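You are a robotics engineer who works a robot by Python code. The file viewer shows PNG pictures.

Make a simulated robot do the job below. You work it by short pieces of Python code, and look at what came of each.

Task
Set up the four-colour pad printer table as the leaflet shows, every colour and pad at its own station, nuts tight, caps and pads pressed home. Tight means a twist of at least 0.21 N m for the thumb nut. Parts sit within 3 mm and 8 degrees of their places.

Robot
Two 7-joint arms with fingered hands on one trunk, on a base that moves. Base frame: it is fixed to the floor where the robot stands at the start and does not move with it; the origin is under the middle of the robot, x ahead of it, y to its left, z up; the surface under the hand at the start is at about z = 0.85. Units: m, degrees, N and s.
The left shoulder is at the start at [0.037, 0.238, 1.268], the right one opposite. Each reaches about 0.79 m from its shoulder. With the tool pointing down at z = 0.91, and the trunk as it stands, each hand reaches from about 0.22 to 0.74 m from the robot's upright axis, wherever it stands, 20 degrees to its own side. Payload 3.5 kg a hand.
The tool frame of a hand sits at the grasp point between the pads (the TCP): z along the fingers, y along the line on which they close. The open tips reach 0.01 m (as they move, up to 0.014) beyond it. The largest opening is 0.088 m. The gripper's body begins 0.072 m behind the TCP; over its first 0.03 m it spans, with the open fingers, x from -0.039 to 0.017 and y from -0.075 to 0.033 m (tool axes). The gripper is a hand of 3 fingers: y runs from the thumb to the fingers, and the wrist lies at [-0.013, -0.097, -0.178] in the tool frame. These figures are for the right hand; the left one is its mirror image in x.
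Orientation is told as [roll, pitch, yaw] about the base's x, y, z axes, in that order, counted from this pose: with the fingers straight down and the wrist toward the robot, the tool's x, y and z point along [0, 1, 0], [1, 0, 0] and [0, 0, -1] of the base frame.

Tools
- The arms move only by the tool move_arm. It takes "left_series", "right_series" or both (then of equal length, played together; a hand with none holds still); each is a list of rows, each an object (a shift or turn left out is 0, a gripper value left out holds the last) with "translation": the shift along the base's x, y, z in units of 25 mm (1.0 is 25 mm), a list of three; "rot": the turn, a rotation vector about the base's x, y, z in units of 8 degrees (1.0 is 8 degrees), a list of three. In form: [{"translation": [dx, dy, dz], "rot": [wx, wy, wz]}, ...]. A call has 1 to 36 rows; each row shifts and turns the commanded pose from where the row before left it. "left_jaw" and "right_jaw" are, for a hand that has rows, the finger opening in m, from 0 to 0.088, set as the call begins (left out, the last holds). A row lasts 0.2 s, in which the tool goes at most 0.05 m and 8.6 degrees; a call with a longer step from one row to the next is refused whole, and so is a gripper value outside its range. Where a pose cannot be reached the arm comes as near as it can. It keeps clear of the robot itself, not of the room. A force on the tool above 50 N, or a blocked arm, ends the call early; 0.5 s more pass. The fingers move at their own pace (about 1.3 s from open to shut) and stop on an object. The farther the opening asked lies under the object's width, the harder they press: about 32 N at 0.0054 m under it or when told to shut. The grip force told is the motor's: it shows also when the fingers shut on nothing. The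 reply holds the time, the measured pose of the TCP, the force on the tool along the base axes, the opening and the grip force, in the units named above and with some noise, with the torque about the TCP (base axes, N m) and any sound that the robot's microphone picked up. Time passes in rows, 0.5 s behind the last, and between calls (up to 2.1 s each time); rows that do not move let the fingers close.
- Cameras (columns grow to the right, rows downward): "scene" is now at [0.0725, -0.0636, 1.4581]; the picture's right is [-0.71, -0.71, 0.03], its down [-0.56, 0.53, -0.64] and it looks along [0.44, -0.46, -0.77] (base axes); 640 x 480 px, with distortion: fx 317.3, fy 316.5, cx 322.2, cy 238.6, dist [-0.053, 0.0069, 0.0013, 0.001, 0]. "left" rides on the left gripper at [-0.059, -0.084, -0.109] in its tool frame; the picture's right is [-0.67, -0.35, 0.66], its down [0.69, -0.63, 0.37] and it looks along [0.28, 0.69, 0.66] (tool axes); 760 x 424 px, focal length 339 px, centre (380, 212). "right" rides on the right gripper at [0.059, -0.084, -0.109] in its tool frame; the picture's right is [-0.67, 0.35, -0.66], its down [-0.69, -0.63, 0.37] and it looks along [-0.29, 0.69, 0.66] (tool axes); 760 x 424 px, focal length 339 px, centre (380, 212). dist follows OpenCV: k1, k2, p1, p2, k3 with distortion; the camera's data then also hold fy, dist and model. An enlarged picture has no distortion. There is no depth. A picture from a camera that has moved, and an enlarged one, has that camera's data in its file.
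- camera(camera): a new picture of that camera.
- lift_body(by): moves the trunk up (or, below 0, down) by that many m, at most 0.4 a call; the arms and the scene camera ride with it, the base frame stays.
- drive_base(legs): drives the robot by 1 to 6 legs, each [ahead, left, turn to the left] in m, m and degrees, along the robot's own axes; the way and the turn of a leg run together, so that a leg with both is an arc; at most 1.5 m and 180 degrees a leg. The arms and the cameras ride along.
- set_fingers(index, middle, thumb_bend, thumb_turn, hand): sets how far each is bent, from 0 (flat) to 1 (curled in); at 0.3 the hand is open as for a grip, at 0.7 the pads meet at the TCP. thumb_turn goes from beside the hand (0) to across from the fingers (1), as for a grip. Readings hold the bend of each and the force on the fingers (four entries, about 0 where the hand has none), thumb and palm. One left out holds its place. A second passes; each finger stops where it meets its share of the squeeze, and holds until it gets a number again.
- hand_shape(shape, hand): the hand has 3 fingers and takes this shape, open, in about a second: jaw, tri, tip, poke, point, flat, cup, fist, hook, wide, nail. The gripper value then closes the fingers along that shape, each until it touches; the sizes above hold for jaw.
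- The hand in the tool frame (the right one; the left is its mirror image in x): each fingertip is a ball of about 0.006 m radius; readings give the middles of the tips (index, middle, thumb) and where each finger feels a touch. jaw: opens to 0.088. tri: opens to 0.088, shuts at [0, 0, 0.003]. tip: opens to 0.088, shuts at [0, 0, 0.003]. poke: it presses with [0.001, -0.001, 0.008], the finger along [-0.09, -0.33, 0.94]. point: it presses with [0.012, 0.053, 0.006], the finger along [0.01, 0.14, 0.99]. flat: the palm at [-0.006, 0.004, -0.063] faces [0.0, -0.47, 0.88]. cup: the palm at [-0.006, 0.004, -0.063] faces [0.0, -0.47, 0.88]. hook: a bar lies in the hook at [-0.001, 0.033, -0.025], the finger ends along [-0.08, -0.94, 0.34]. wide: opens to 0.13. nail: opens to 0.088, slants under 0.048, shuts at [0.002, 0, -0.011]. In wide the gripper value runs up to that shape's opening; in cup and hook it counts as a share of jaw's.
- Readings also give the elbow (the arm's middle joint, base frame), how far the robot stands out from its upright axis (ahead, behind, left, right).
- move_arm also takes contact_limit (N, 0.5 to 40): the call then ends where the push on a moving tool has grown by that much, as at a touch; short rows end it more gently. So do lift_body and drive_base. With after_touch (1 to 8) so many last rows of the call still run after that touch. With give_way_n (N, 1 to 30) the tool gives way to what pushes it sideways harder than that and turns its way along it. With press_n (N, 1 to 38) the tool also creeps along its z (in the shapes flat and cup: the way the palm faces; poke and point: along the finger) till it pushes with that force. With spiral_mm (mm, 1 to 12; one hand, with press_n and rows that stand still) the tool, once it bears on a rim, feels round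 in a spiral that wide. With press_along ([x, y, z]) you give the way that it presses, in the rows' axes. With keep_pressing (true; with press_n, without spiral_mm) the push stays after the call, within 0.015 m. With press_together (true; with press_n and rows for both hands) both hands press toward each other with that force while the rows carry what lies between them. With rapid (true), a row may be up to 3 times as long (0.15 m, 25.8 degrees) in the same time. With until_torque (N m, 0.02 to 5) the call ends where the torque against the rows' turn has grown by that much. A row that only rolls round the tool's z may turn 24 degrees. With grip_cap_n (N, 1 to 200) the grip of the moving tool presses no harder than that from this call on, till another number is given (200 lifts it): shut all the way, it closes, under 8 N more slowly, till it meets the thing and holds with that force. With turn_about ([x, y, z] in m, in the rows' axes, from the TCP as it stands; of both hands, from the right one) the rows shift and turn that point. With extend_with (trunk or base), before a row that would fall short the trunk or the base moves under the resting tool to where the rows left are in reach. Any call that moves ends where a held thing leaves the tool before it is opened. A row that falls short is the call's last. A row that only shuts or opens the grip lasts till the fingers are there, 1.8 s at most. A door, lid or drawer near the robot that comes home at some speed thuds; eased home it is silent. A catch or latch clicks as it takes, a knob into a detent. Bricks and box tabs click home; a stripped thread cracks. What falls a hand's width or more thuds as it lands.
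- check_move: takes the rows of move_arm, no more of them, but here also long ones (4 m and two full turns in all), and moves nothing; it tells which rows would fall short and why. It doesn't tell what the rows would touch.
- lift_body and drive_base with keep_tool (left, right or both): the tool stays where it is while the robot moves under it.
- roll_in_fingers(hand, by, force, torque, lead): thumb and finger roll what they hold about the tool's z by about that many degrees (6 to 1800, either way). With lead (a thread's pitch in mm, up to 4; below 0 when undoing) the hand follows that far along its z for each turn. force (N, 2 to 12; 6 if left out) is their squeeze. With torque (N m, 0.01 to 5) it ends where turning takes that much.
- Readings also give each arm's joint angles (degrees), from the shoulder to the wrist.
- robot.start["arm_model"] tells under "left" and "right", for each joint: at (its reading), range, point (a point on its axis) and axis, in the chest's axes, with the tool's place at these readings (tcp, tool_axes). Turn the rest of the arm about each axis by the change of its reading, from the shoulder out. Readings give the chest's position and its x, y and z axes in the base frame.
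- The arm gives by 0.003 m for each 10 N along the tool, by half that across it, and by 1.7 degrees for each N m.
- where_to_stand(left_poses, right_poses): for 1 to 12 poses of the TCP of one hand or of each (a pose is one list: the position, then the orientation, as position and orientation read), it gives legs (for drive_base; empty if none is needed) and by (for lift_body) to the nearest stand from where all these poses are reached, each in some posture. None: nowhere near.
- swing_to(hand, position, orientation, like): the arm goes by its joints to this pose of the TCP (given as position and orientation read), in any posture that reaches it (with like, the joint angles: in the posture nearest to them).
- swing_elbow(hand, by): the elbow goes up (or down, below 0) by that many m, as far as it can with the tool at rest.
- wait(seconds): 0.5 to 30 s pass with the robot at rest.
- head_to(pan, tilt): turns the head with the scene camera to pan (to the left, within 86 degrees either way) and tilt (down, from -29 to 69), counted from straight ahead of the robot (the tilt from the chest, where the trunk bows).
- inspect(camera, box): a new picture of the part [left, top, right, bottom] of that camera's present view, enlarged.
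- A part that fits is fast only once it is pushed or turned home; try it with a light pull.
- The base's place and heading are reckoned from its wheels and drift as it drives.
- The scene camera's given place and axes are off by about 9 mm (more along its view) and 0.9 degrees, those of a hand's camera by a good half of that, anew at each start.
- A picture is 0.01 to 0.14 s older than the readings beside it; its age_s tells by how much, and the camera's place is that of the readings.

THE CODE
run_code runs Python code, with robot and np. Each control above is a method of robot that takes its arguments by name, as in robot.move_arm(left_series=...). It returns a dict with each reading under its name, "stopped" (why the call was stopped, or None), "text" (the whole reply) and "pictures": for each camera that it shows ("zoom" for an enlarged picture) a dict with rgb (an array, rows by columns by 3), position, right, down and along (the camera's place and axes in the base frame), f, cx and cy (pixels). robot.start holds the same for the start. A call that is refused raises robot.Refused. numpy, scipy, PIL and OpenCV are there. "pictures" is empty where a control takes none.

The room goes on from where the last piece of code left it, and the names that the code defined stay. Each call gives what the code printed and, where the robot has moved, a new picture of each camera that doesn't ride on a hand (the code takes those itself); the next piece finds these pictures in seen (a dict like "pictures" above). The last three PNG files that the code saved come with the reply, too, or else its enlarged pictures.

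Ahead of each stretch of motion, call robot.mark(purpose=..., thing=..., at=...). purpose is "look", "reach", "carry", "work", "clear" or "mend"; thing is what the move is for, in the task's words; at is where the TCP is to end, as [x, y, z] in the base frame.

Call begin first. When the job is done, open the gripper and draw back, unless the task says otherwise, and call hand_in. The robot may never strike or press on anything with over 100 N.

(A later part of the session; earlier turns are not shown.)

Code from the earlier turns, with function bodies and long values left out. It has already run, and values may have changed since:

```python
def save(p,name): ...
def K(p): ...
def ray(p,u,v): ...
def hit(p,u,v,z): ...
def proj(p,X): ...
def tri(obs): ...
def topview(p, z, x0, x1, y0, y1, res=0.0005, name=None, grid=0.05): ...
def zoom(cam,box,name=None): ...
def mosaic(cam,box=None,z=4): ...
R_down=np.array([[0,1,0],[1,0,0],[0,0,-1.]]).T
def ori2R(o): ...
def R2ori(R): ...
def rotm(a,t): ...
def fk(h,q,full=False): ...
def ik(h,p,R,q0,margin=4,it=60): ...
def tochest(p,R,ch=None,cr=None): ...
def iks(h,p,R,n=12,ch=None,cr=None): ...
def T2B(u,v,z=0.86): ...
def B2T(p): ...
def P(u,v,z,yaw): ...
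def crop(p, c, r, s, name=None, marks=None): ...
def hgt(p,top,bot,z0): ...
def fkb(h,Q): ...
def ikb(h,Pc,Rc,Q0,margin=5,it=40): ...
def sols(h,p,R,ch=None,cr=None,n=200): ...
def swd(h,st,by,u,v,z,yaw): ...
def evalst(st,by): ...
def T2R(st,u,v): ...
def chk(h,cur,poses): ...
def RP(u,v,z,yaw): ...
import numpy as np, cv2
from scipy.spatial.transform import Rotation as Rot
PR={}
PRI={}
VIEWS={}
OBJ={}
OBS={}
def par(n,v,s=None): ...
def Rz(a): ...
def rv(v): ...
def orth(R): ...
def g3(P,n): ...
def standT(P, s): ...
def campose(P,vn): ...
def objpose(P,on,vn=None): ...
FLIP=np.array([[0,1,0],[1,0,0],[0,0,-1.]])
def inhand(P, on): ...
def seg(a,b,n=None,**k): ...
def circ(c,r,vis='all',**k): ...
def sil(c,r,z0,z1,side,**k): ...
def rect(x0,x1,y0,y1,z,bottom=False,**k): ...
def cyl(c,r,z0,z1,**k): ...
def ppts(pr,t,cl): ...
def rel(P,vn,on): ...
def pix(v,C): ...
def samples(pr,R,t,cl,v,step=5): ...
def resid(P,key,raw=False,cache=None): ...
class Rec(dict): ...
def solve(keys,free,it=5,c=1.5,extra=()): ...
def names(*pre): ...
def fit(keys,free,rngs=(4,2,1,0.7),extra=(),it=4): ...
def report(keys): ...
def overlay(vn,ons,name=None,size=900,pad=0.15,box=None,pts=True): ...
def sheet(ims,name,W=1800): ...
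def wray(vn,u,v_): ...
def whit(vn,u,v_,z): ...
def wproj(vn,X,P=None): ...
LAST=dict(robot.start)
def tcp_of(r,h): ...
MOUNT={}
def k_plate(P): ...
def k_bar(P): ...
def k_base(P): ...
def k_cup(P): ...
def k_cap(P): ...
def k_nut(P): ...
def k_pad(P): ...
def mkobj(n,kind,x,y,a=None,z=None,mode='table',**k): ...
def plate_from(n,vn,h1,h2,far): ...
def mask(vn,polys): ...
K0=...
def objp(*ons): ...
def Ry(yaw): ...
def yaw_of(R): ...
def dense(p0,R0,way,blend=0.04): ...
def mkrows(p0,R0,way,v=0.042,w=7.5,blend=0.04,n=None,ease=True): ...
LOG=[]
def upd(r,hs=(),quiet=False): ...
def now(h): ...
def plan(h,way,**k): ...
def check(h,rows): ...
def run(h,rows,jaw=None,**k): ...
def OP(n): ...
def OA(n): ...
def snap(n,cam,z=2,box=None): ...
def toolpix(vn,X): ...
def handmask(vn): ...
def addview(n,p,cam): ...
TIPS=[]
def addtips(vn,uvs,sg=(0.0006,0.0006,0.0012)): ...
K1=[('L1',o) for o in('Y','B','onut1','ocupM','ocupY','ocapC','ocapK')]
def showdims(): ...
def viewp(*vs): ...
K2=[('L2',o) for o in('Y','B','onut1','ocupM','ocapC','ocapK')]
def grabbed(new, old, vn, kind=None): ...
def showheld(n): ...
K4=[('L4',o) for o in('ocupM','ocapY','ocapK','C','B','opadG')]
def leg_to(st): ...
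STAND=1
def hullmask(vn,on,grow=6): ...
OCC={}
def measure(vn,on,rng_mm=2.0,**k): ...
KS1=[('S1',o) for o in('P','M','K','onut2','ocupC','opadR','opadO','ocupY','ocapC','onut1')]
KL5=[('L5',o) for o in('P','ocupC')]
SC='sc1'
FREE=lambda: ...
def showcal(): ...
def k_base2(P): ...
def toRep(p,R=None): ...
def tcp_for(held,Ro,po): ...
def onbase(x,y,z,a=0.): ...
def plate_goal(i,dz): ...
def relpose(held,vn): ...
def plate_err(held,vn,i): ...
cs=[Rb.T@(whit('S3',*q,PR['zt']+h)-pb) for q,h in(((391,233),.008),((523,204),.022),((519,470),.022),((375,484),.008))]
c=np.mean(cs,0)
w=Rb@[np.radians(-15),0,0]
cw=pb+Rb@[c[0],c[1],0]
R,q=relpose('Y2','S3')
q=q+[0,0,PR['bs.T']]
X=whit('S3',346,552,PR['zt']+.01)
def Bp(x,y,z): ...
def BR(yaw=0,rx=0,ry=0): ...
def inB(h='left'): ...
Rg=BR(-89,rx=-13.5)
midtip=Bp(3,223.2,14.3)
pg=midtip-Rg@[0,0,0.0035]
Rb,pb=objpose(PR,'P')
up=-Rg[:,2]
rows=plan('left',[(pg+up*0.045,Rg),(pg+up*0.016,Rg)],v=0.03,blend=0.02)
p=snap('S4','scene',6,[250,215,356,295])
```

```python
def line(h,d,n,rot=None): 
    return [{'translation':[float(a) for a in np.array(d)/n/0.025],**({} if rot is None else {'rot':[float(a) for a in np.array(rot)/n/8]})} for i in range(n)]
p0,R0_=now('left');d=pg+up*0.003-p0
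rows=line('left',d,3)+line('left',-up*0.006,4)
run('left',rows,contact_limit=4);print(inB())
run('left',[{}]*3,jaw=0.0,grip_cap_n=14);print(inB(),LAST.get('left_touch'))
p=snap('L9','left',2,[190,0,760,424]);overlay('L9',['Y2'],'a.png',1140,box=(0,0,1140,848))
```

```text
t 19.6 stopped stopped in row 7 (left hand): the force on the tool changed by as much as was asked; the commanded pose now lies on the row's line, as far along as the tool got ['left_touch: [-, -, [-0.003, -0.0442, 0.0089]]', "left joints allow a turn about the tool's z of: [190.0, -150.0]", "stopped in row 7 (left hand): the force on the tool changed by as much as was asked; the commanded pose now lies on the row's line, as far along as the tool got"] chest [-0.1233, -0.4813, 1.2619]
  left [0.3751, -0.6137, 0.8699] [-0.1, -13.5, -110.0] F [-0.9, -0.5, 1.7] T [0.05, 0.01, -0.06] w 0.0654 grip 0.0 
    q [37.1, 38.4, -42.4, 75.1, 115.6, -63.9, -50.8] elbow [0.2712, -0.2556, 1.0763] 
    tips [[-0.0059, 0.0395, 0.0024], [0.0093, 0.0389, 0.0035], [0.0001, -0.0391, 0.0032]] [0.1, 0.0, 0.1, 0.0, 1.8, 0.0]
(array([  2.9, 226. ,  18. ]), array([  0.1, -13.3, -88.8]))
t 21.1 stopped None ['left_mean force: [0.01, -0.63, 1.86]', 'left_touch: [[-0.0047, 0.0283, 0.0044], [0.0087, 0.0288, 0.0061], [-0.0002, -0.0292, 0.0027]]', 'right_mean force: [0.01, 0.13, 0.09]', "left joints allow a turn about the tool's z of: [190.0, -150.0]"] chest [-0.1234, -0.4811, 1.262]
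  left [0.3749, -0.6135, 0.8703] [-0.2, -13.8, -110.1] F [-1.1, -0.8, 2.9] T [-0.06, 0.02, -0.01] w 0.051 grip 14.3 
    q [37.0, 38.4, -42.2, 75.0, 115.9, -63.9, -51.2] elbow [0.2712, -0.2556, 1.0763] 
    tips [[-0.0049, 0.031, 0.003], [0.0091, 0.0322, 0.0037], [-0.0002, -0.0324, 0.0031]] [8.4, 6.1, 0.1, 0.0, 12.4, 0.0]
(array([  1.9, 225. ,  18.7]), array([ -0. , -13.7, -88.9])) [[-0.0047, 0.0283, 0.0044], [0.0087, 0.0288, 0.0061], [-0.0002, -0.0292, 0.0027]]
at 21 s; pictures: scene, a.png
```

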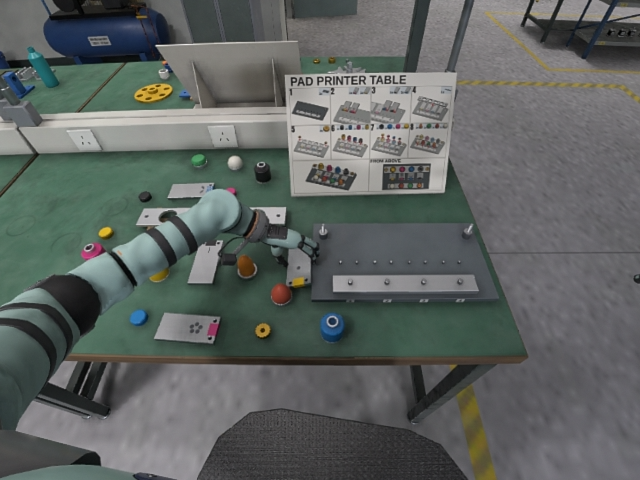

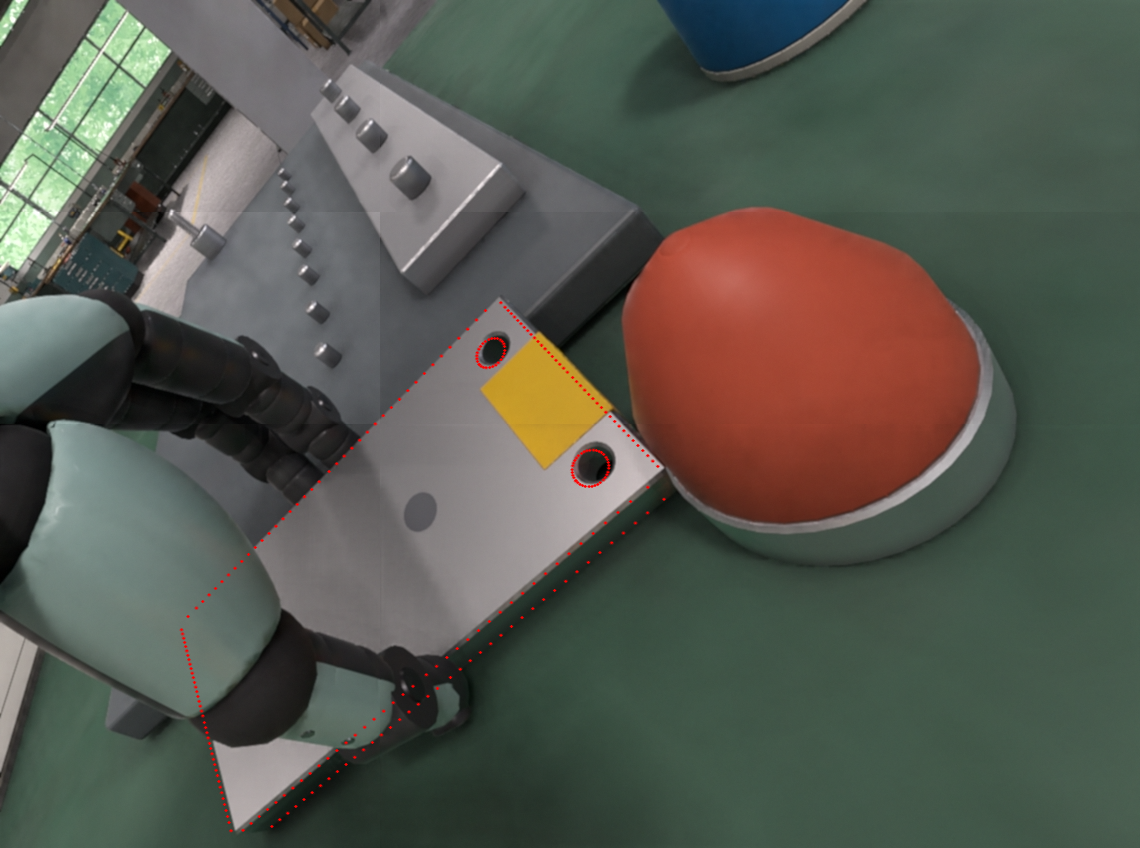

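```python
p0,R0_=now('left');Rb_=BR()@R_down.T
th=np.array([0,-0.0324,0.0031]);T0=p0+R0_@th
way=[]
for f,tilt in((0.55,-13.6),(0.8,-9),(1.0,0)):
    R=BR(-89.5,rx=tilt);T=T0+Rb_@np.array([0.018*min(1,f*1.3),0.030*f,0.0003]);way.append((T-R@th,R))
rows=mkrows(p0,R0_,way,v=0.009,w=4.5,blend=0.004);check('left',rows)
run('left',rows);print(inB(),LAST.get('left_touch'))
p=snap('L10','left',2,[190,0,760,424]);save(p,'a.png')
p=snap('S5','scene',6,[230,215,336,320]);VIEWS['S5']['cam']=SC;save(p,'b.png')
```

```text
7 rows: every row is in reach
t 23.0 stopped None ['left_touch: [[-0.0064, 0.0276, 0.0035], [0.0089, 0.0275, 0.0038], [-0.0006, -0.0288, 0.0032]]', "left joints allow a turn about the tool's z of: [60.0, -180.0]"] chest [-0.1236, -0.4821, 1.2613]
  left [0.4011, -0.5961, 0.8616] [-0.3, 0.2, -110.7] F [-0.7, -0.8, 0.9] T [0.11, -0.09, -0.04] w 0.0506 grip 13.8 
    q [44.3, 39.7, -49.0, 72.0, 109.1, -69.1, -40.8] elbow [0.293, -0.2726, 1.1028] 
    tips [[-0.0066, 0.0311, 0.0036], [0.0088, 0.0312, 0.0036], [-0.0002, -0.0327, 0.003]] [8.7, 5.1, 0.0, 0.0, 12.5, 0.0]
(array([ 20.6, 252. ,  11. ]), array([ -0.2,   0.3, -89.5])) [[-0.0064, 0.0276, 0.0035], [0.0089, 0.0275, 0.0038], [-0.0006, -0.0288, 0.0032]]
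at 23 s; pictures: scene, a.png, b.png
```

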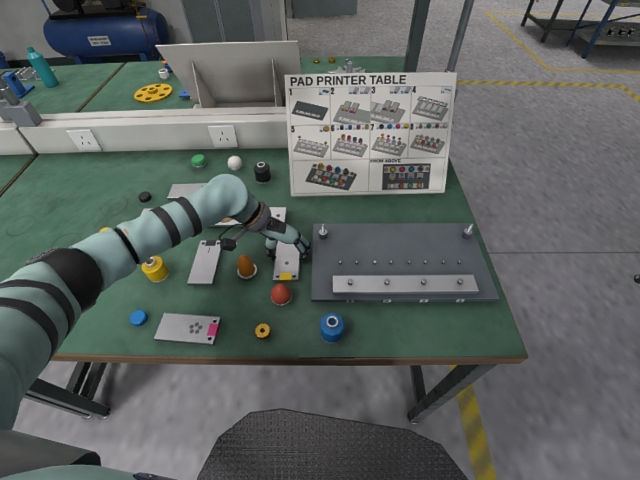

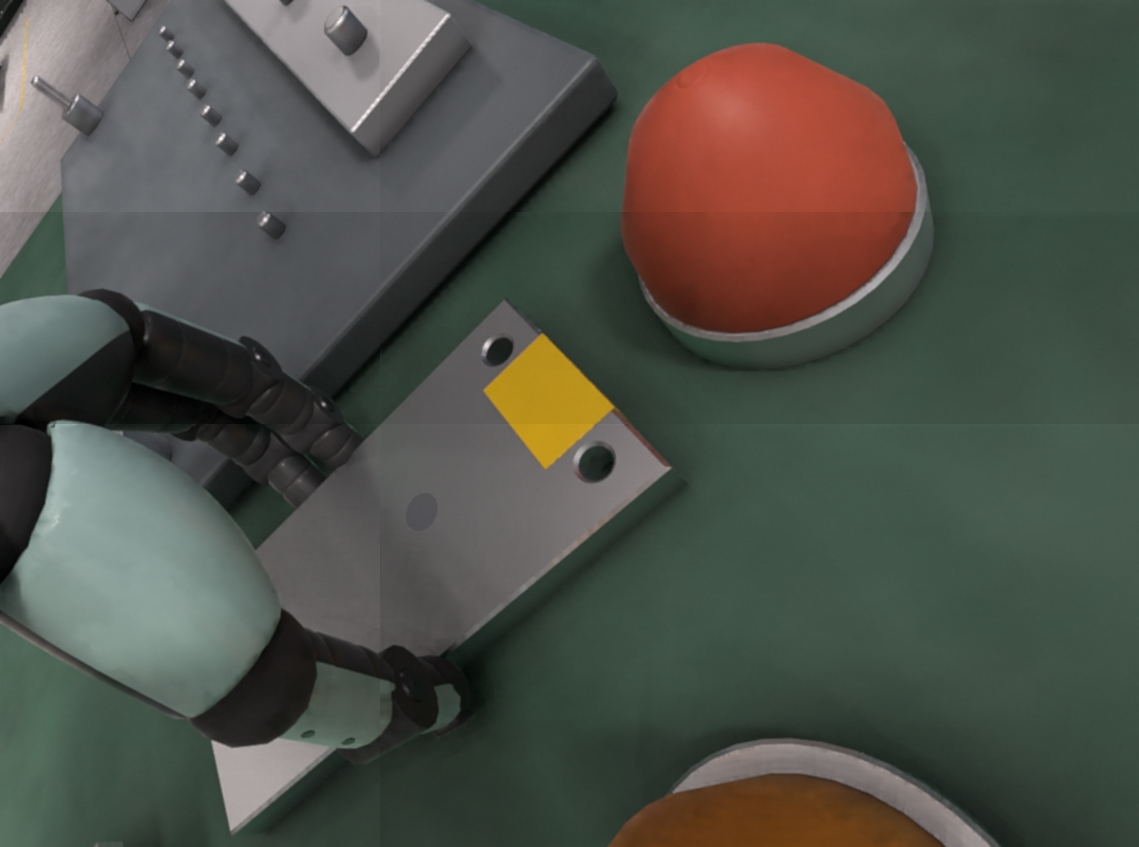

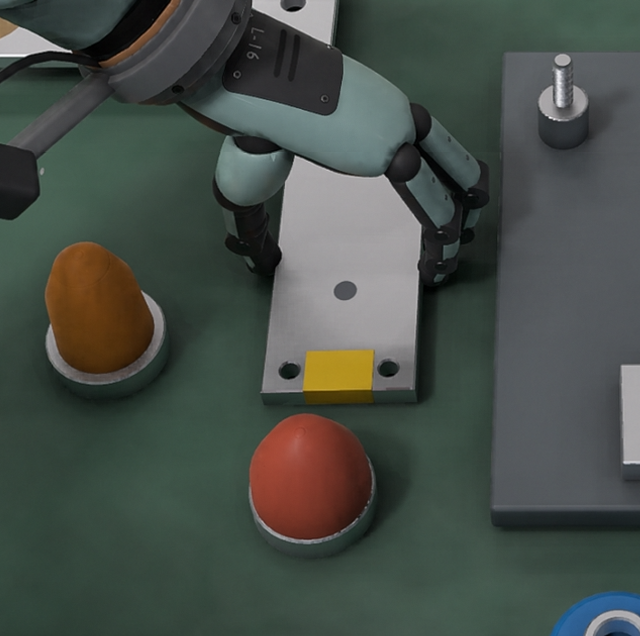

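```python
for n in VIEWS:
    for i in range(3): PRI[n+'.t%d'%i]=(0,0.0006);PRI[n+'.r%d'%i]=(0,np.radians(0.13))
grabbed('Yh','Y2','L9');par('Yh.rx',0);par('Yh.ry',0);par('Yh.z',-0.0095);par('Yh.x',0);par('Yh.y',0.001);par('Yh.a',np.pi/2)
sd=fit([('L10','Yh')],objp('Yh'),rngs=(3,2,1,.7));showheld('Yh')
VIEWS['L10']['held']=['Yh']
OCC[('L8','P')]=['Y2'];OCC[('L9','P')]=['Y2'];OCC[('L7','P')]=['Y2'];OCC[('S3','P')]=['Y2']
par('bs.T',0.0163,0.001);par('bs.rT',0.0107,0.001)
KN=[(v,'P') for v in('L7','L8','L9','L10','S3')]+[('L7','Y2'),('L8','Y2'),('S3','Y2'),('L7','ocupC'),('S3','ocupC'),('S3','onut2'),('S3','opadO')]
sd=fit(KN,viewp('L7','L8','L9','L10','S3'),rngs=(2,1.2))
ALLK=K0+K1+K2+K4+KS1+KL5+KN
OCC[('L5','P')]=[];
for k in [('L5','P'),('S1','P')]: pass
old={k:OBS[k] for k in[('L5','P')]}
for r_ in(1.0,0.7):
    for k in ALLK:
        if k not in old: measure(*k,r_)
    sd=solve(ALLK,[f for f in FREE() if not f.startswith('Yh')],it=3,extra=TIPS)
showcal();showdims();report(KN)
for n in('L5','L7','L8','L9','L10','S3'): print(n,g3(PR,n+'.t')*1e3,np.degrees(g3(PR,n+'.r')))
def truetcp(vn):
    h=VIEWS[vn]['cam'];Rc,pc=campose(PR,vn);Rm_=MOUNT[h][1]@rv(g3(PR,h+'.r'));pm=MOUNT[h][0]+MOUNT[h][1]@g3(PR,h+'.t')
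    Rt=Rc@Rm_.T;return toRep(pc-Rt@pm,Rt)
for n,l in(('L7',7),('L8',8),('L9',10),('L10',11)): print(n,truetcp(n)[0],VIEWS[n]['tcp']['left'][0],LOG[l]['left_position'],LOG[l]['time_s'])
overlay('L10',['P','Yh'],'a.png',1140,box=(0,0,800,848))
```

```text
Yh xyz mm [  1.06   0.89 -10.78] rx,ry,a [ 0.84 -2.75 90.03] sd [0.67, 0.28, 0.62]
left [ 5.1006 -0.4473 -0.4715] [ 0.4242  0.1481 -0.0063] [0.4, 0.4, 0.8]
right [ 1.9718 -2.1521 -0.3132] [0.2928 0.3068 0.025 ] [0.6, 0.5, 1.0]
sc1 [0.2932 5.4343 2.8865] [ 1.0347 -0.6474 -0.5011] [1.3, 1.1, 1.4]
scene [-2.5444  7.1568  2.5073] [ 1.1053 -0.6069 -0.5198] [1.2, 1.0, 1.4]
zt 0.8498893999350139 0.00047364358228526356 {'st1.x': np.float64(0.0007), 'st1.y': np.float64(-0.006), 'st1.a': np.float64(0.0001)}
{'pl.T': 8.5, 'pl.L': 119.5, 'pl.W': 55.5, 'pl.hx': 8.9, 'pl.hs': 18.0, 'pl.hr': 3.5, 'bar.L': 375.4, 'bar.W': 58.6, 'bar.T': 6.7, 'bar.R': 22.9, 'bar.hr': 4.5, 'pitch': 76.0, 'posts': 170.0, 'bs.T': 15.7, 'bs.W': 194.3, 'bs.f': 88.8, 'bs.b': 119.8, 'bs.pr': 2.8, 'bs.ph': 8.0, 'bs.r0': 78.0, 'bs.r1': 38.3, 'bs.rW': 149.9, 'bs.rT': 12.1, 'bs.su': 57.9, 'bs.sr': 4.8, 'bs.sh': 8.9, 'bs.pu': 77.9, 'bs.Pr': 9.8, 'bs.Ph': 17.5, 'bs.tr': 3.5, 'bs.th': 42.2, 'cup.R': 22.4, 'cup.H': 40.0, 'cup.nr': 10.8, 'cup.ni': 7.4, 'cup.nh': 50.5, 'cap.R': 15.8, 'cap.H': 12.3, 'nut.R': 14.2, 'nut.H': 13.7, 'nut.hr': 4.4, 'pad.R': 21.8, 'pad.H': 10.0}
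('L7', 'P') 411 med 0.13 mm; ('L8', 'P') 334 med 0.19 mm; ('L9', 'P') 333 med 0.18 mm; ('L10', 'P') 255 med 0.18 mm; ('S3', 'P') 313 med 0.12 mm; ('L7', 'Y2') 142 med 0.15 mm; ('L8', 'Y2') 148 med 0.14 mm; ('S3', 'Y2') 213 med 0.07 mm; ('L7', 'ocupC') 120 med 0.19 mm; ('S3', 'ocupC') 134 med 0.13 mm; ('S3', 'onut2') 47 med 0.36 mm; ('S3', 'opadO') 38 med 0.06 mm; 
L5 [ 0.5393 -0.0194  0.1046] [0.0707 0.0257 0.0084]
L7 [-0.3281  0.1142  0.3745] [ 0.0004 -0.0421  0.0548]
L8 [0.5122 0.0561 0.179 ] [ 0.0262  0.0978 -0.0098]
L9 [-0.2359  0.2806 -0.203 ] [-0.0254 -0.0326 -0.0353]
L10 [-0.16   -0.1726 -0.2274] [-0.0183 -0.0207 -0.0514]
S3 [ 0.0132 -0.0392  0.1188] [ 0.0157  0.0017 -0.0101]
L7 [ 0.3729 -0.673   0.9564] [ 0.3725 -0.6725  0.9564] [0.3729, -0.6736, 0.9575] 16.4
L8 [ 0.3759 -0.614   0.8824] [ 0.3763 -0.6142  0.883 ] [0.3765, -0.6139, 0.8835] 17.8
L9 [ 0.3737 -0.6147  0.8685] [ 0.3732 -0.6148  0.8684] [0.3749, -0.6135, 0.8703] 21.1
L10 [ 0.4004 -0.5964  0.861 ] [ 0.4004 -0.5964  0.8607] [0.4011, -0.5961, 0.8616] 23.0
at 23 s; pictures: a.png
```

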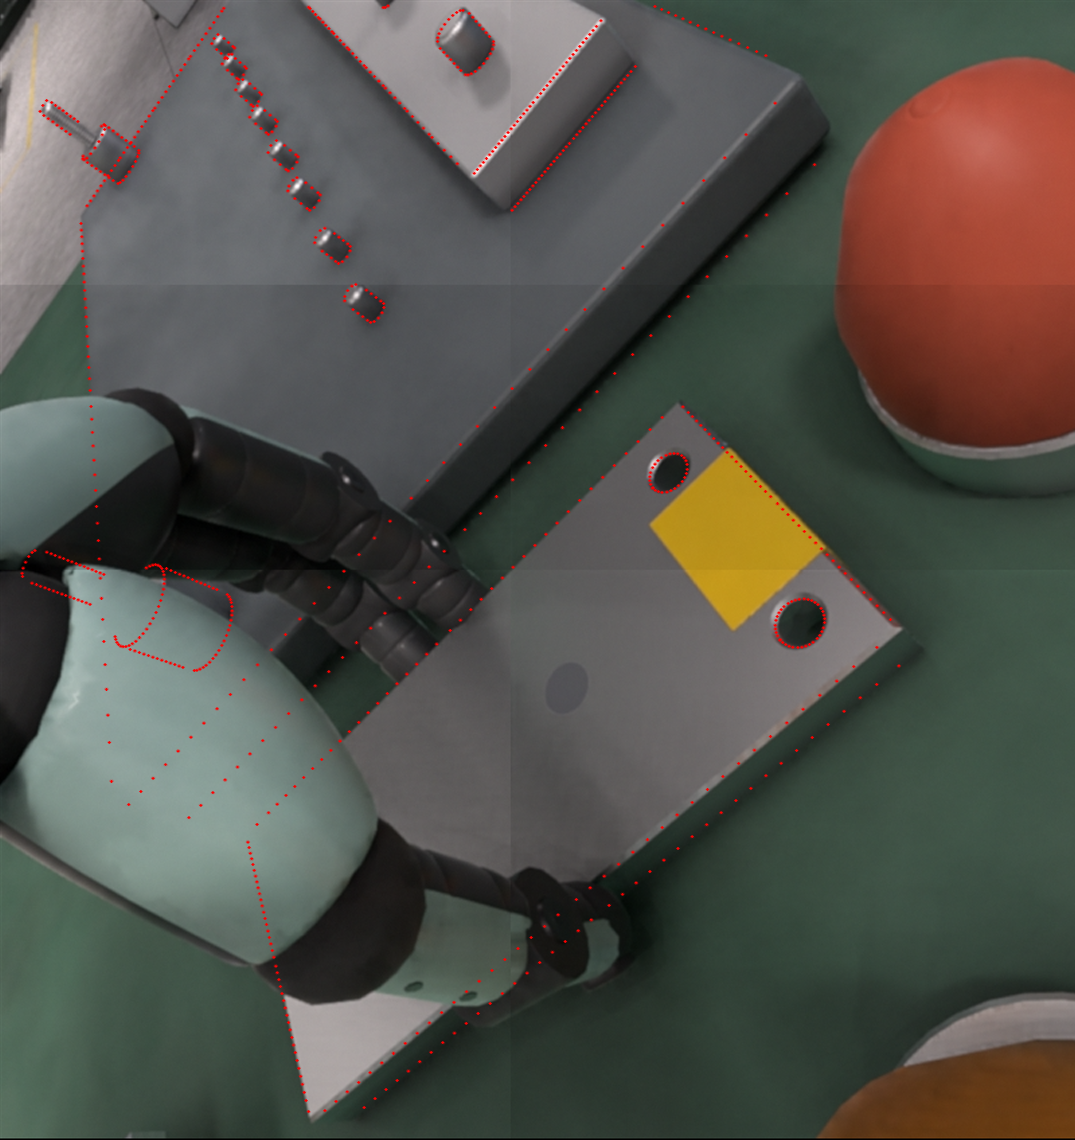

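```python
run('left',[{}]*3,jaw=0.062,press_n=6,grip_cap_n=200);print(inB(),LAST.get('left_touch'))
run('left',[{}]*3,jaw=0.0,press_n=6);print(inB(),LAST.get('left_touch'))
p=snap('L11','left',2,[190,0,570,424]);VIEWS['L11']['held']=['Yh']
sd=fit([('L11','Yh')],objp('Yh'),rngs=(3,2,1,.7));showheld('Yh')
overlay('L11',['P','Yh'],'a.png',1000,box=(0,0,760,848))
```

```text
t 25.0 stopped None ['left_mean force: [0.31, 0.33, 2.2]', 'left_touch: [-, [0.0082, 0.0372, 0.0097], -]', 'right_mean force: [0.02, 0.11, -0.05]', "left joints allow a turn about the tool's z of: [60.0, -190.0]"] chest [-0.1236, -0.4814, 1.2625]
  left [0.4006, -0.596, 0.8594] [-0.2, -0.1, -110.7] F [-0.2, 0.4, 5.1] T [-0.18, 0.03, 0.04] w 0.0627 grip 0.2 
    q [44.0, 39.5, -48.8, 71.5, 109.1, -68.8, -41.8] elbow [0.2921, -0.2717, 1.0995] 
    tips [[-0.0052, 0.0365, 0.0042], [0.0083, 0.037, 0.0033], [0.0002, -0.038, 0.0027]] [0.1, 4.9, 0.0, 0.0, 0.1, 0.0]
(array([ 21.1, 252.2,   8.7]), array([ -0.1,   0. , -89.4])) [None, [0.0082, 0.0372, 0.0097], None]
t 26.3 stopped None ['left_mean force: [-0.47, -1.19, 5.44]', 'left_touch: [[-0.006, 0.0287, 0.0047], [0.009, 0.0262, 0.0043], [-0.0002, -0.0291, 0.002]]', 'right_mean force: [-0.1, -0.15, 0.27]', "left joints allow a turn about the tool's z of: [60.0, -190.0]"] chest [-0.1241, -0.4814, 1.2625]
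  left [0.4002, -0.5963, 0.8595] [-0.2, -0.1, -110.7] F [0.2, -0.5, 7.1] T [-0.11, 0.1, 0.02] w 0.0505 grip 32.4 
    q [44.0, 39.4, -48.8, 71.4, 109.2, -68.8, -41.8] elbow [0.2899, -0.2744, 1.1012] 
    tips [[-0.0061, 0.0297, 0.0044], [0.0086, 0.0316, 0.003], [0.0003, -0.0321, 0.0029]] [19.8, 9.3, 0.1, 0.0, 26.1, 0.1]
(array([ 20.8, 251.7,   8.8]), array([ -0.1,  -0. , -89.4])) [[-0.006, 0.0287, 0.0047], [0.009, 0.0262, 0.0043], [-0.0002, -0.0291, 0.002]]
Yh xyz mm [-0.32  0.54 -8.92] rx,ry,a [ 0.14 -0.14 89.94] sd [0.66, 0.28, 0.63]
at 26 s; pictures: scene, a.png
```

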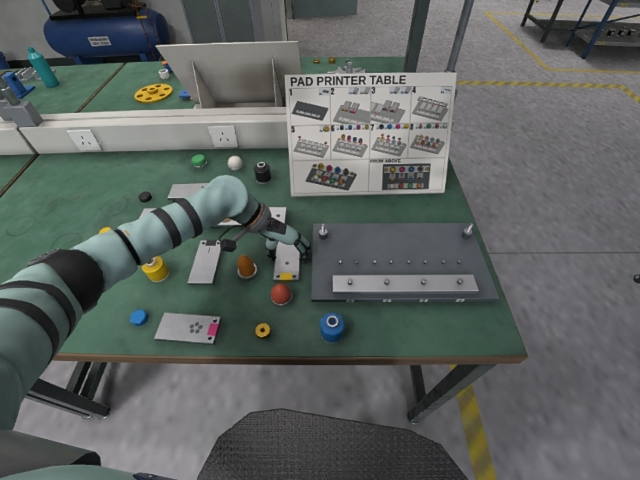

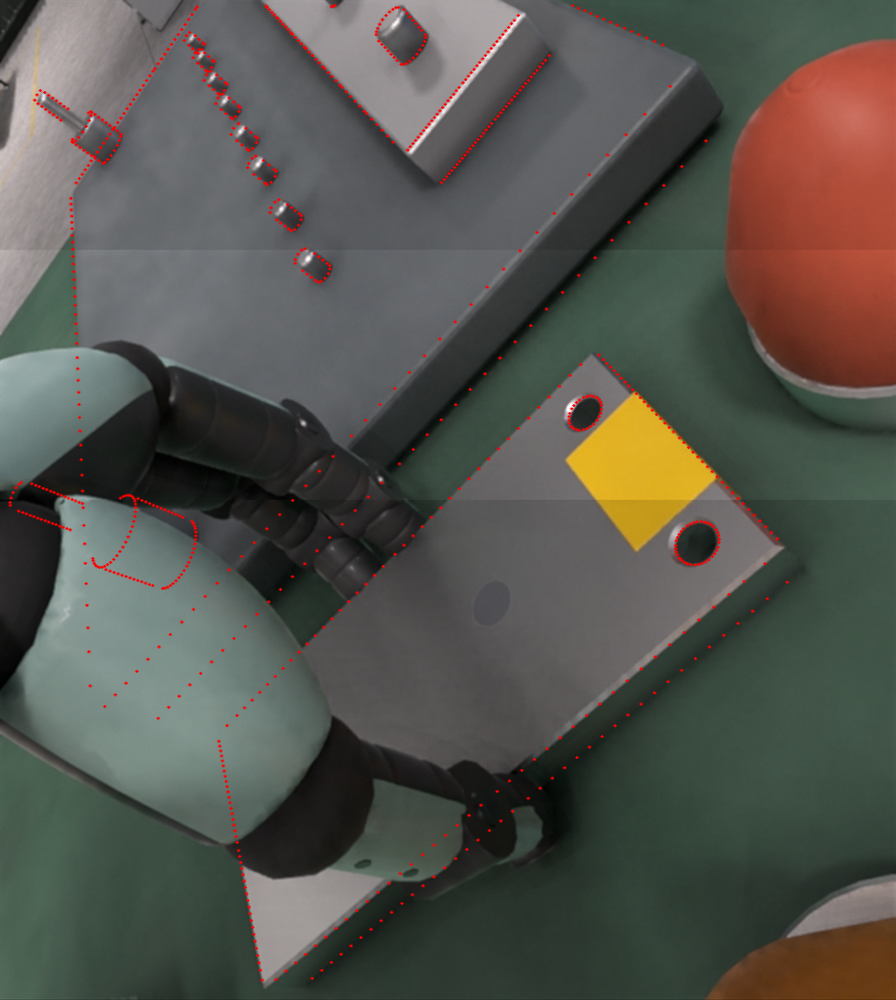

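```python
pg,Rg=tcp_for('Yh',*plate_goal(1,0.015))
robot.mark(purpose='carry',thing='yellow plate',at=[float(a) for a in pg-[0,0,0.014]])
p0,R0_=now('left')
way=[(Bp(21,246,86),R0_),(Bp(50,117,86),Rg),(pg,Rg)]
rows=mkrows(p0,R0_,way,v=0.042,blend=0.022)
Pd,_=dense(p0,R0_,way,0.022);Rs,ts=standT(PR,STAND);print(np.round(((Pd[::30]@Rs.T+ts)-pb)@Rb*1e3).T);check('left',rows)
run('left',rows);print(inB(),LAST.get('left_touch'))
def look_held(vn,held,h='left',box=[190,0,570,424],others=('P',),rngs=(3,2,1,.7)):
    global sd
    if h=='right' : box=[760-box[2],box[1],760-box[0],box[3]]
    snap(vn,h,2,box);VIEWS[vn]['held']=[held]
    for i in range(3): PRI[vn+'.t%d'%i]=(0,0.0006);PRI[vn+'.r%d'%i]=(0,np.radians(0.13))
    sd=fit([(vn,held)],objp(held),rngs=rngs);showheld(held)
    fit([(vn,o) for o in others],viewp(vn),rngs=(2,1.2,.7));print(' view corr',g3(PR,vn+'.t')*1e3,np.degrees(g3(PR,vn+'.r')));report([(vn,o) for o in(held,)+tuple(others)])
look_held('L12','Yh');plate_err('Yh','L12',1)
overlay('L12',['P','Yh'],'a.png',1100,box=(0,0,760,848))
```

```text
[[ 21.  21.  21.  21.  21.  21.  21.  23.  27.  31.  35.  40.  44.  48.  49.  50.  50.  50.  50.  50.  50.]
 [252. 251. 250. 249. 248. 248. 245. 237. 220. 201. 182. 162. 143. 126. 120. 117. 116. 115. 115. 114. 114.]
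 [  9.  21.  32.  44.  55.  67.  76.  84.  86.  86.  86.  86.  86.  84.  78.  74.  68.  61.  54.  47.  40.]]
8 rows: every row is in reach
t 28.4 stopped None ['left_touch: [[-0.0035, 0.0271, 0.0024], [0.0103, 0.0263, 0.003], [-0.0001, -0.0285, 0.0028]]', "left joints allow a turn about the tool's z of: [20.0, -150.0]"] chest [-0.1213, -0.4828, 1.2625]
  left [0.3787, -0.735, 0.8872] [-0.2, 0.2, -111.3] F [-0.1, -0.9, -5.8] T [-0.04, 0.0, 0.0] w 0.0406 grip 32.0 
    q [58.5, 20.0, -51.8, 51.9, 105.1, -68.7, -37.2] elbow [0.2851, -0.4018, 1.1218] 
    tips [[-0.0046, 0.0303, 0.0034], [0.0093, 0.0298, 0.0034], [0.0003, -0.0321, 0.0029]] [19.6, 11.6, 0.0, 0.0, 31.1, 0.1]
(array([ 52.9, 113.7,  36.5]), array([  0. ,   0.2, -89.9])) [[-0.0035, 0.0271, 0.0024], [0.0103, 0.0263, 0.003], [-0.0001, -0.0285, 0.0028]]
Yh xyz mm [-0.48  0.86 -9.49] rx,ry,a [-0.72 -0.31 90.6 ] sd [0.62, 0.27, 0.59]
 view corr [ 0.9007 -0.5893 -0.7959] [ 0.1169  0.1376 -0.0243]
('L12', 'Yh') 150 med 0.05 mm; ('L12', 'P') 244 med 0.15 mm; 
 hole 1 mm [ 1.04  0.19 12.02]
 hole -1 mm [ 1.41  0.19 12.11]
 angles [-0.13  0.84  0.59]
at 28 s; pictures: scene, a.png
```

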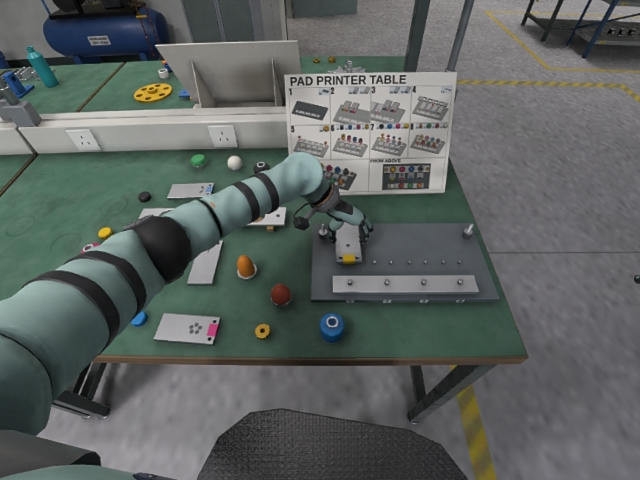

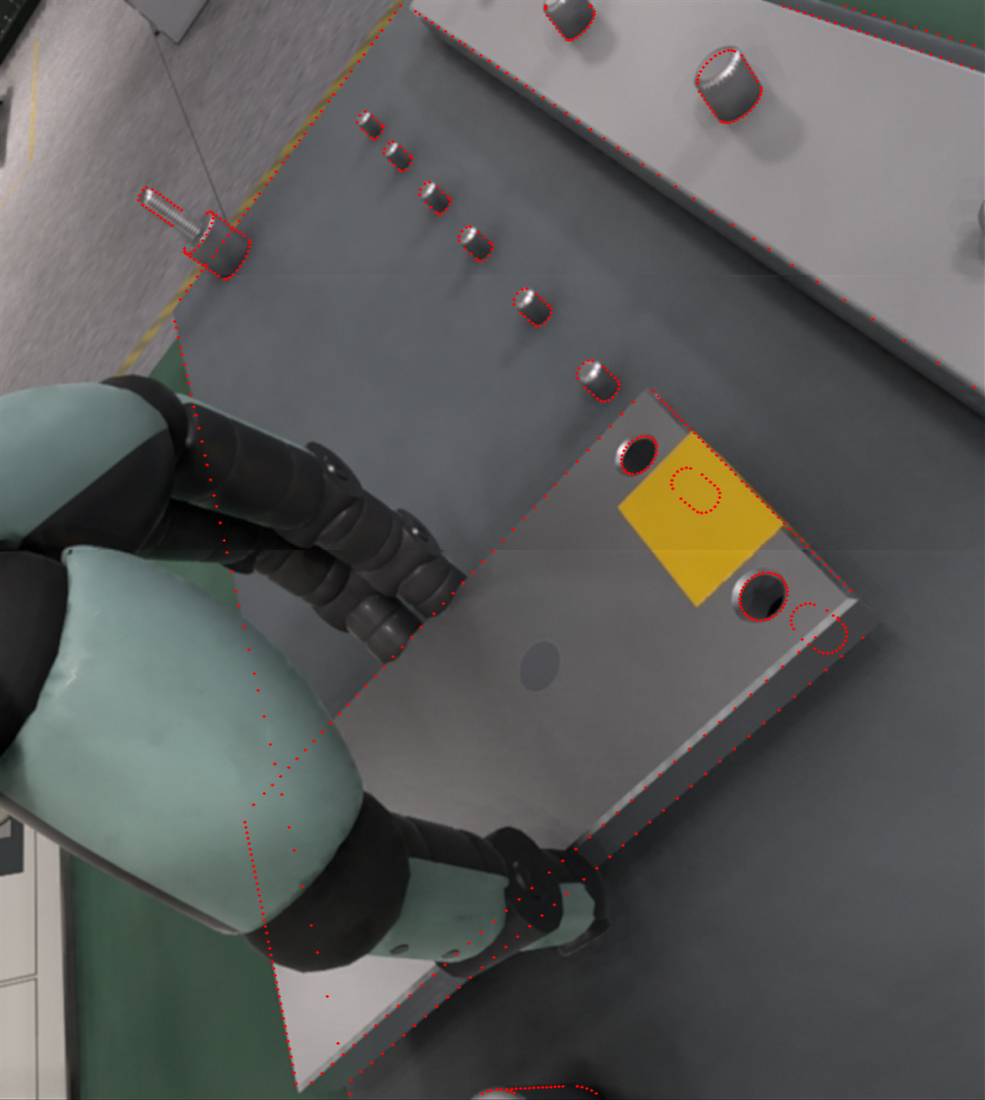

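```python
def scene_at(vn,X,w=106,h=80):
    base=robot.camera(camera='scene')['pictures']['scene'];u,v=proj(base,X)
    p=zoom('scene',[np.clip(u-w/2,0,640-w),np.clip(v-h/2,0,480-h),np.clip(u-w/2,0,640-w)+w,np.clip(v-h/2,0,480-h)+h]);addview(vn,p,'scene');VIEWS[vn]['cam']=SC;return p
scene_at('S6',Bp(10,100,25));VIEWS['S6']['held']=['Yh'];VIEWS['S6']['tcp']['left']=truetcp('L12')
fit([('S6','P')],viewp('S6'),rngs=(1.5,1));im=overlay('S6',['P','Yh'],'b.png',1100,box=(0,0,640,480))
def corr_rows(held,vn,goal,zs,first=None):
    # rows that first null the offset to goal (R,p) in the plane, then go down by zs (m each)
    Ro,po=objpose(PR,held,vn);pt,Rt=truetcp(vn);pg,Rg=tcp_for(held,goal[0],goal[1])
    d=pg-pt;w=np.degrees(Rot.from_matrix(Rg@Rt.T).as_rotvec());print(' shift',np.round(d*1e3,2),'turn',np.round(w,2))
    rows=[{'translation':[float(d[0]/.025),float(d[1]/.025),float(zs[0]/.025)],'rot':[float(a) for a in w/8]}]
    return rows+[{'translation':[0,0,float(z/.025)]} for z in zs[1:]],d
rows,d=corr_rows('Yh','L12',plate_goal(1,0),[-0.0015,-0.002,-0.003,-0.003,-0.003,-0.002])
```

```text
shift [ -1.53  -0.17 -11.32] turn [-0.18 -0.83 -0.59]
at 28 s; pictures: b.png
```

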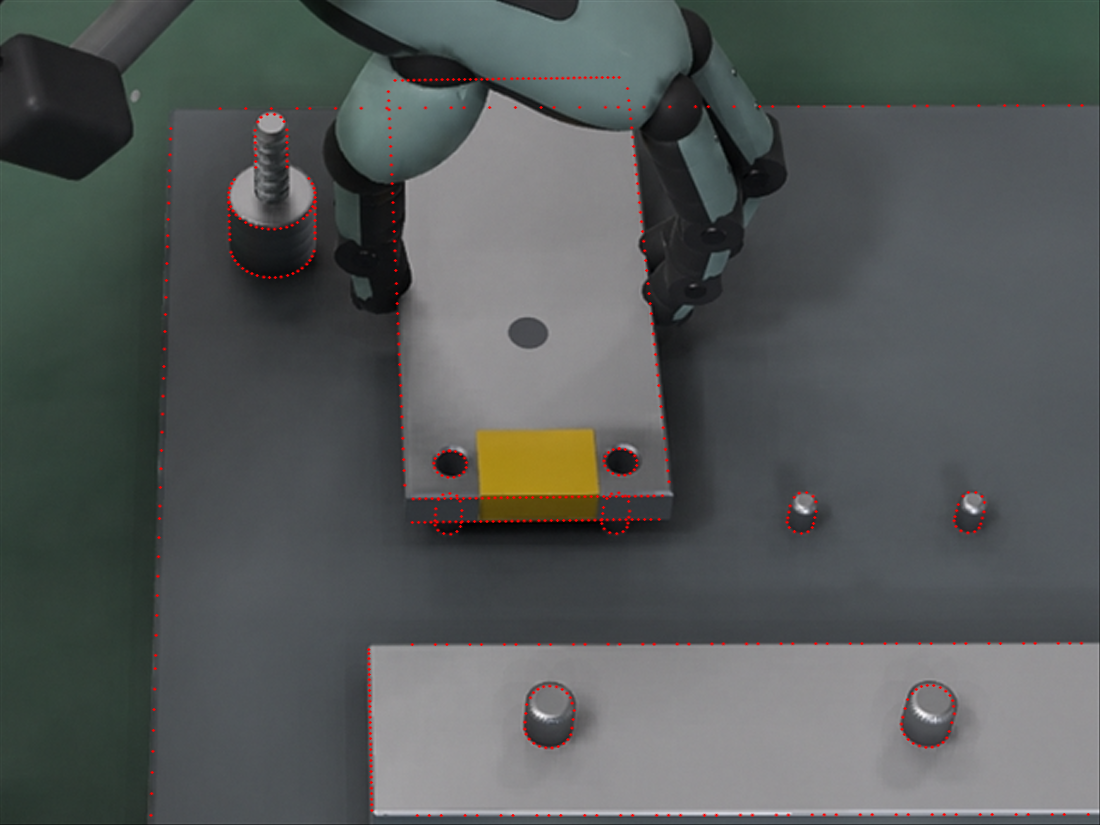

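```python
run('left',rows,contact_limit=8);print(inB(),LAST.get('left_touch'))
look_held('L13','Yh');plate_err('Yh','L13',1)
overlay('L13',['P','Yh'],'a.png',1100,box=(0,0,760,848))
```

```text
t 30.1 stopped stopped in row 6 (left hand): the force on the tool changed by as much as was asked; the commanded pose now lies on the row's line, as far along as the tool got ['left_touch: [[-0.0042, 0.0258, 0.0031], [0.009, 0.0259, 0.0031], [0.0011, -0.0301, 0.0016]]', "left joints allow a turn about the tool's z of: [20.0, -150.0]", "stopped in row 6 (left hand): the force on the tool changed by as much as was asked; the commanded pose now lies on the row's line, as far along as the tool got"] chest [-0.1218, -0.4828, 1.2625]
  left [0.3775, -0.7359, 0.8788] [0.7, 0.7, -111.6] F [-1.7, 0.1, -6.3] T [-0.05, -0.01, 0.07] w 0.0406 grip 31.6 
    q [58.1, 19.3, -52.1, 51.2, 103.8, -67.7, -38.3] elbow [0.2824, -0.4047, 1.1178] 
    tips [[-0.0041, 0.0291, 0.0029], [0.0094, 0.029, 0.0027], [0.0007, -0.0332, 0.0016]] [20.1, 11.0, 0.0, 0.0, 30.5, 0.0]
(array([ 48.9, 114.4,  28.9]), array([  0.8,   0.8, -90.5])) [[-0.0042, 0.0258, 0.0031], [0.009, 0.0259, 0.0031], [0.0011, -0.0301, 0.0016]]
Yh xyz mm [-0.86  0.94 -9.4 ] rx,ry,a [-0.   -0.29 90.4 ] sd [0.62, 0.27, 0.61]
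 view corr [-0.365   0.4658  0.694 ] [-0.028  -0.0458  0.0225]
('L13', 'Yh') 148 med 0.07 mm; ('L13', 'P') 218 med 0.13 mm; 
 hole 1 mm [0.07 1.17 2.96]
 hole -1 mm [0.03 1.17 2.61]
 angles [ 0.55 -0.85 -0.08]
at 30 s; pictures: scene, a.png
```

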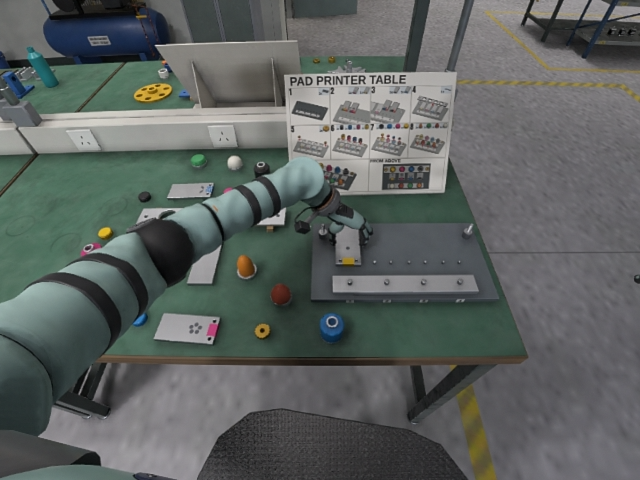

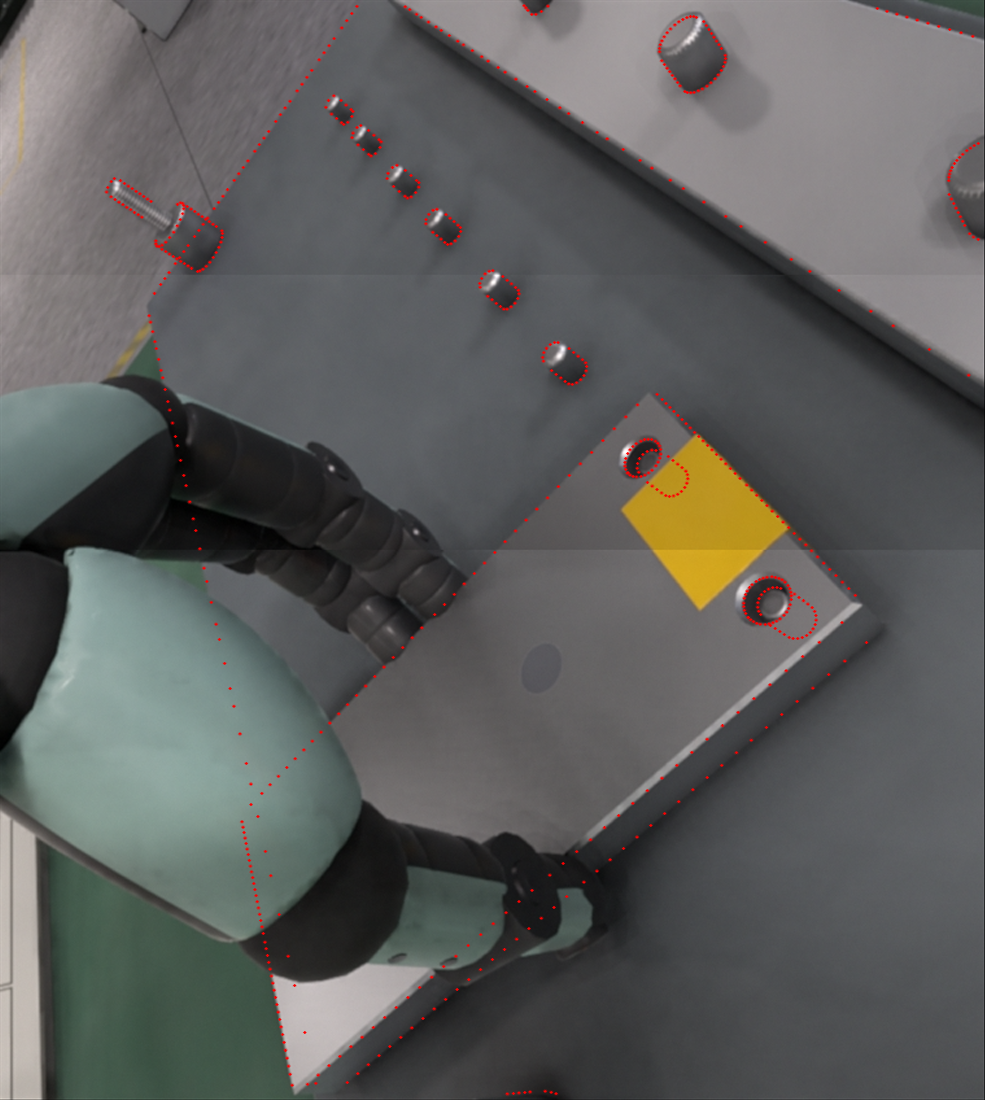

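```python
run('left',line('left',[0,0,-0.0042],2));print(inB())
def objrep(n):
    R,p=objpose(PR,n);p,R=toRep(p,R);return p,np.degrees(np.arctan2(R[1,0],R[0,0]))
def plate_grasp(n,z):
    p,a=objrep(n);R=Ry(a-90);return np.r_[(p-R@[0.0005,0,0])[:2],PR['zt']+z],R
pM,RM=plate_grasp('M',0.022)
p0,R0_=now('left')
pS2=Bp(51,38,40);RS=BR(-90)
way=[(p0+[0,0,0.07],R0_),(pM+[0,0,0.07],RM),(pM,RM)]
rows=mkrows(p0,R0_,way)
back=mkrows(pM,RM,[(pM-[0,0,0.012],RM)])+mkrows(pM-[0,0,0.012],RM,[(pM+[0,0,0.07],RM),(pS2+[0,0,0.05],RS),(pS2-[0,0,0.016],RS)])
print(len(rows),len(back));check('left',rows);check('left',(rows+back)[:36])
print(B2T(np.r_[LAST['robot x, y, heading'][:2],0]))
```

```text
t 30.8 stopped None ['left_touch: [[-0.0039, 0.0267, 0.0038], [0.0092, 0.0262, 0.0032], [0.001, -0.0304, 0.0021]]', "left joints allow a turn about the tool's z of: [20.0, -150.0]"] chest [-0.1235, -0.4813, 1.2598]
  left [0.3767, -0.7357, 0.8769] [0.8, 0.6, -111.7] F [-0.3, 0.4, -1.1] T [-0.13, 0.08, 0.06] w 0.0406 grip 31.7 
    q [58.0, 19.0, -52.0, 50.7, 103.8, -67.5, -38.8] elbow [0.2838, -0.4035, 1.1168] 
    tips [[-0.0041, 0.0291, 0.0029], [0.0094, 0.029, 0.0027], [0.0007, -0.0332, 0.0016]] [21.8, 11.2, 0.0, 0.0, 30.9, 0.0]
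(array([ 49.7, 113.2,  26.8]), array([  0.8,   0.6, -90.4]))
17 18
17 rows: every row is in reach
35 rows: every row is in reach
[ 0.0751 -0.4967  0.    ]
at 31 s; pictures: scene
```

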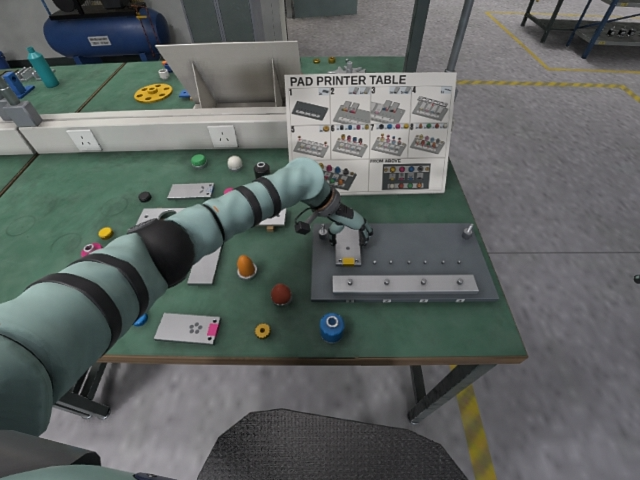

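```python
robot.mark(purpose='reach',thing='magenta plate',at=[float(a) for a in pM-[0,0,0.013]])
run('left',[{},{}]+rows,jaw=0.066);print(inB())
def look(vn,objs,h='left',box=[190,0,760,424],refit=(),rngs=(2.5,1.5,.8)):
    global sd
    if h=='right' : box=[760-box[2],box[1],760-box[0],box[3]]
    snap(vn,h,2,box)
    for i in range(3): PRI[vn+'.t%d'%i]=(0,0.0005);PRI[vn+'.r%d'%i]=(0,np.radians(0.1))
    sd=fit([(vn,o) for o in objs],viewp(vn)+objp(*refit),rngs=rngs);print(' view corr',g3(PR,vn+'.t')*1e3,np.degrees(g3(PR,vn+'.r')));report([(vn,o) for o in objs])
def inhand_of(on,vn):
    pt,Rt=truetcp(vn);Ro,po=objpose(PR,on);po,Ro=toRep(po,Ro);U=Rt@FLIP
    print(on,'in hand frame (across, along, up) mm',np.round(U.T@(po-pt)*1e3,1),'angles',np.round(Rot.from_matrix(U.T@Ro).as_euler('xyz',degrees=True),1))
look('L14',['M','K','opadO']);inhand_of('M','L14')
overlay('L14',['M','K','opadO'],'a.png',1100,box=(0,0,1140,848))
scene_at('S7',Bp(10,100,25))
R_,p_=plate_goal(1,0);mkobj('Y3','plate',p_[0],p_[1],PR['P.a'],PR['bs.T']);OCC[('S7','P')]=['Y3']
fit([('S7','P')],viewp('S7'),rngs=(1.5,1));overlay('S7',['P','Y3'],'b.png',1000,box=(0,0,640,480))
```

```text
t 37.3 stopped None ["left joints allow a turn about the tool's z of: [50.0, -110.0]"] chest [-0.1246, -0.479, 1.2632]
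  left [0.3085, -0.3627, 0.8697] [-0.1, -0.2, -25.3] F [0.3, 0.8, 0.2] T [0.0, -0.01, 0.02] w 0.0667 grip 0.1 
    q [-6.1, 71.2, -35.4, 132.0, 27.0, -66.7, 90.0] elbow [0.1641, -0.0454, 1.1484] 
    tips [[-0.0056, 0.0393, 0.0035], [0.01, 0.0383, 0.004], [-0.0001, -0.0391, 0.0024]] [0.0, 0.0, 0.0, 0.0, 0.0, 0.0]
(array([-148.1,  437.9,   19.5]), array([ 0.1,  0. , -4.1]))
 view corr [ 1.0505 -0.7613 -0.3967] [ 0.1061  0.1052 -0.0469]
('L14', 'M') 159 med 0.18 mm; ('L14', 'K') 78 med 0.16 mm; ('L14', 'opadO') 40 med 0.24 mm; 
M in hand frame (across, along, up) mm [ -0.4   2.  -19.2] angles [-0.  -0.  90.2]
at 37 s; pictures: scene, a.png, b.png
```

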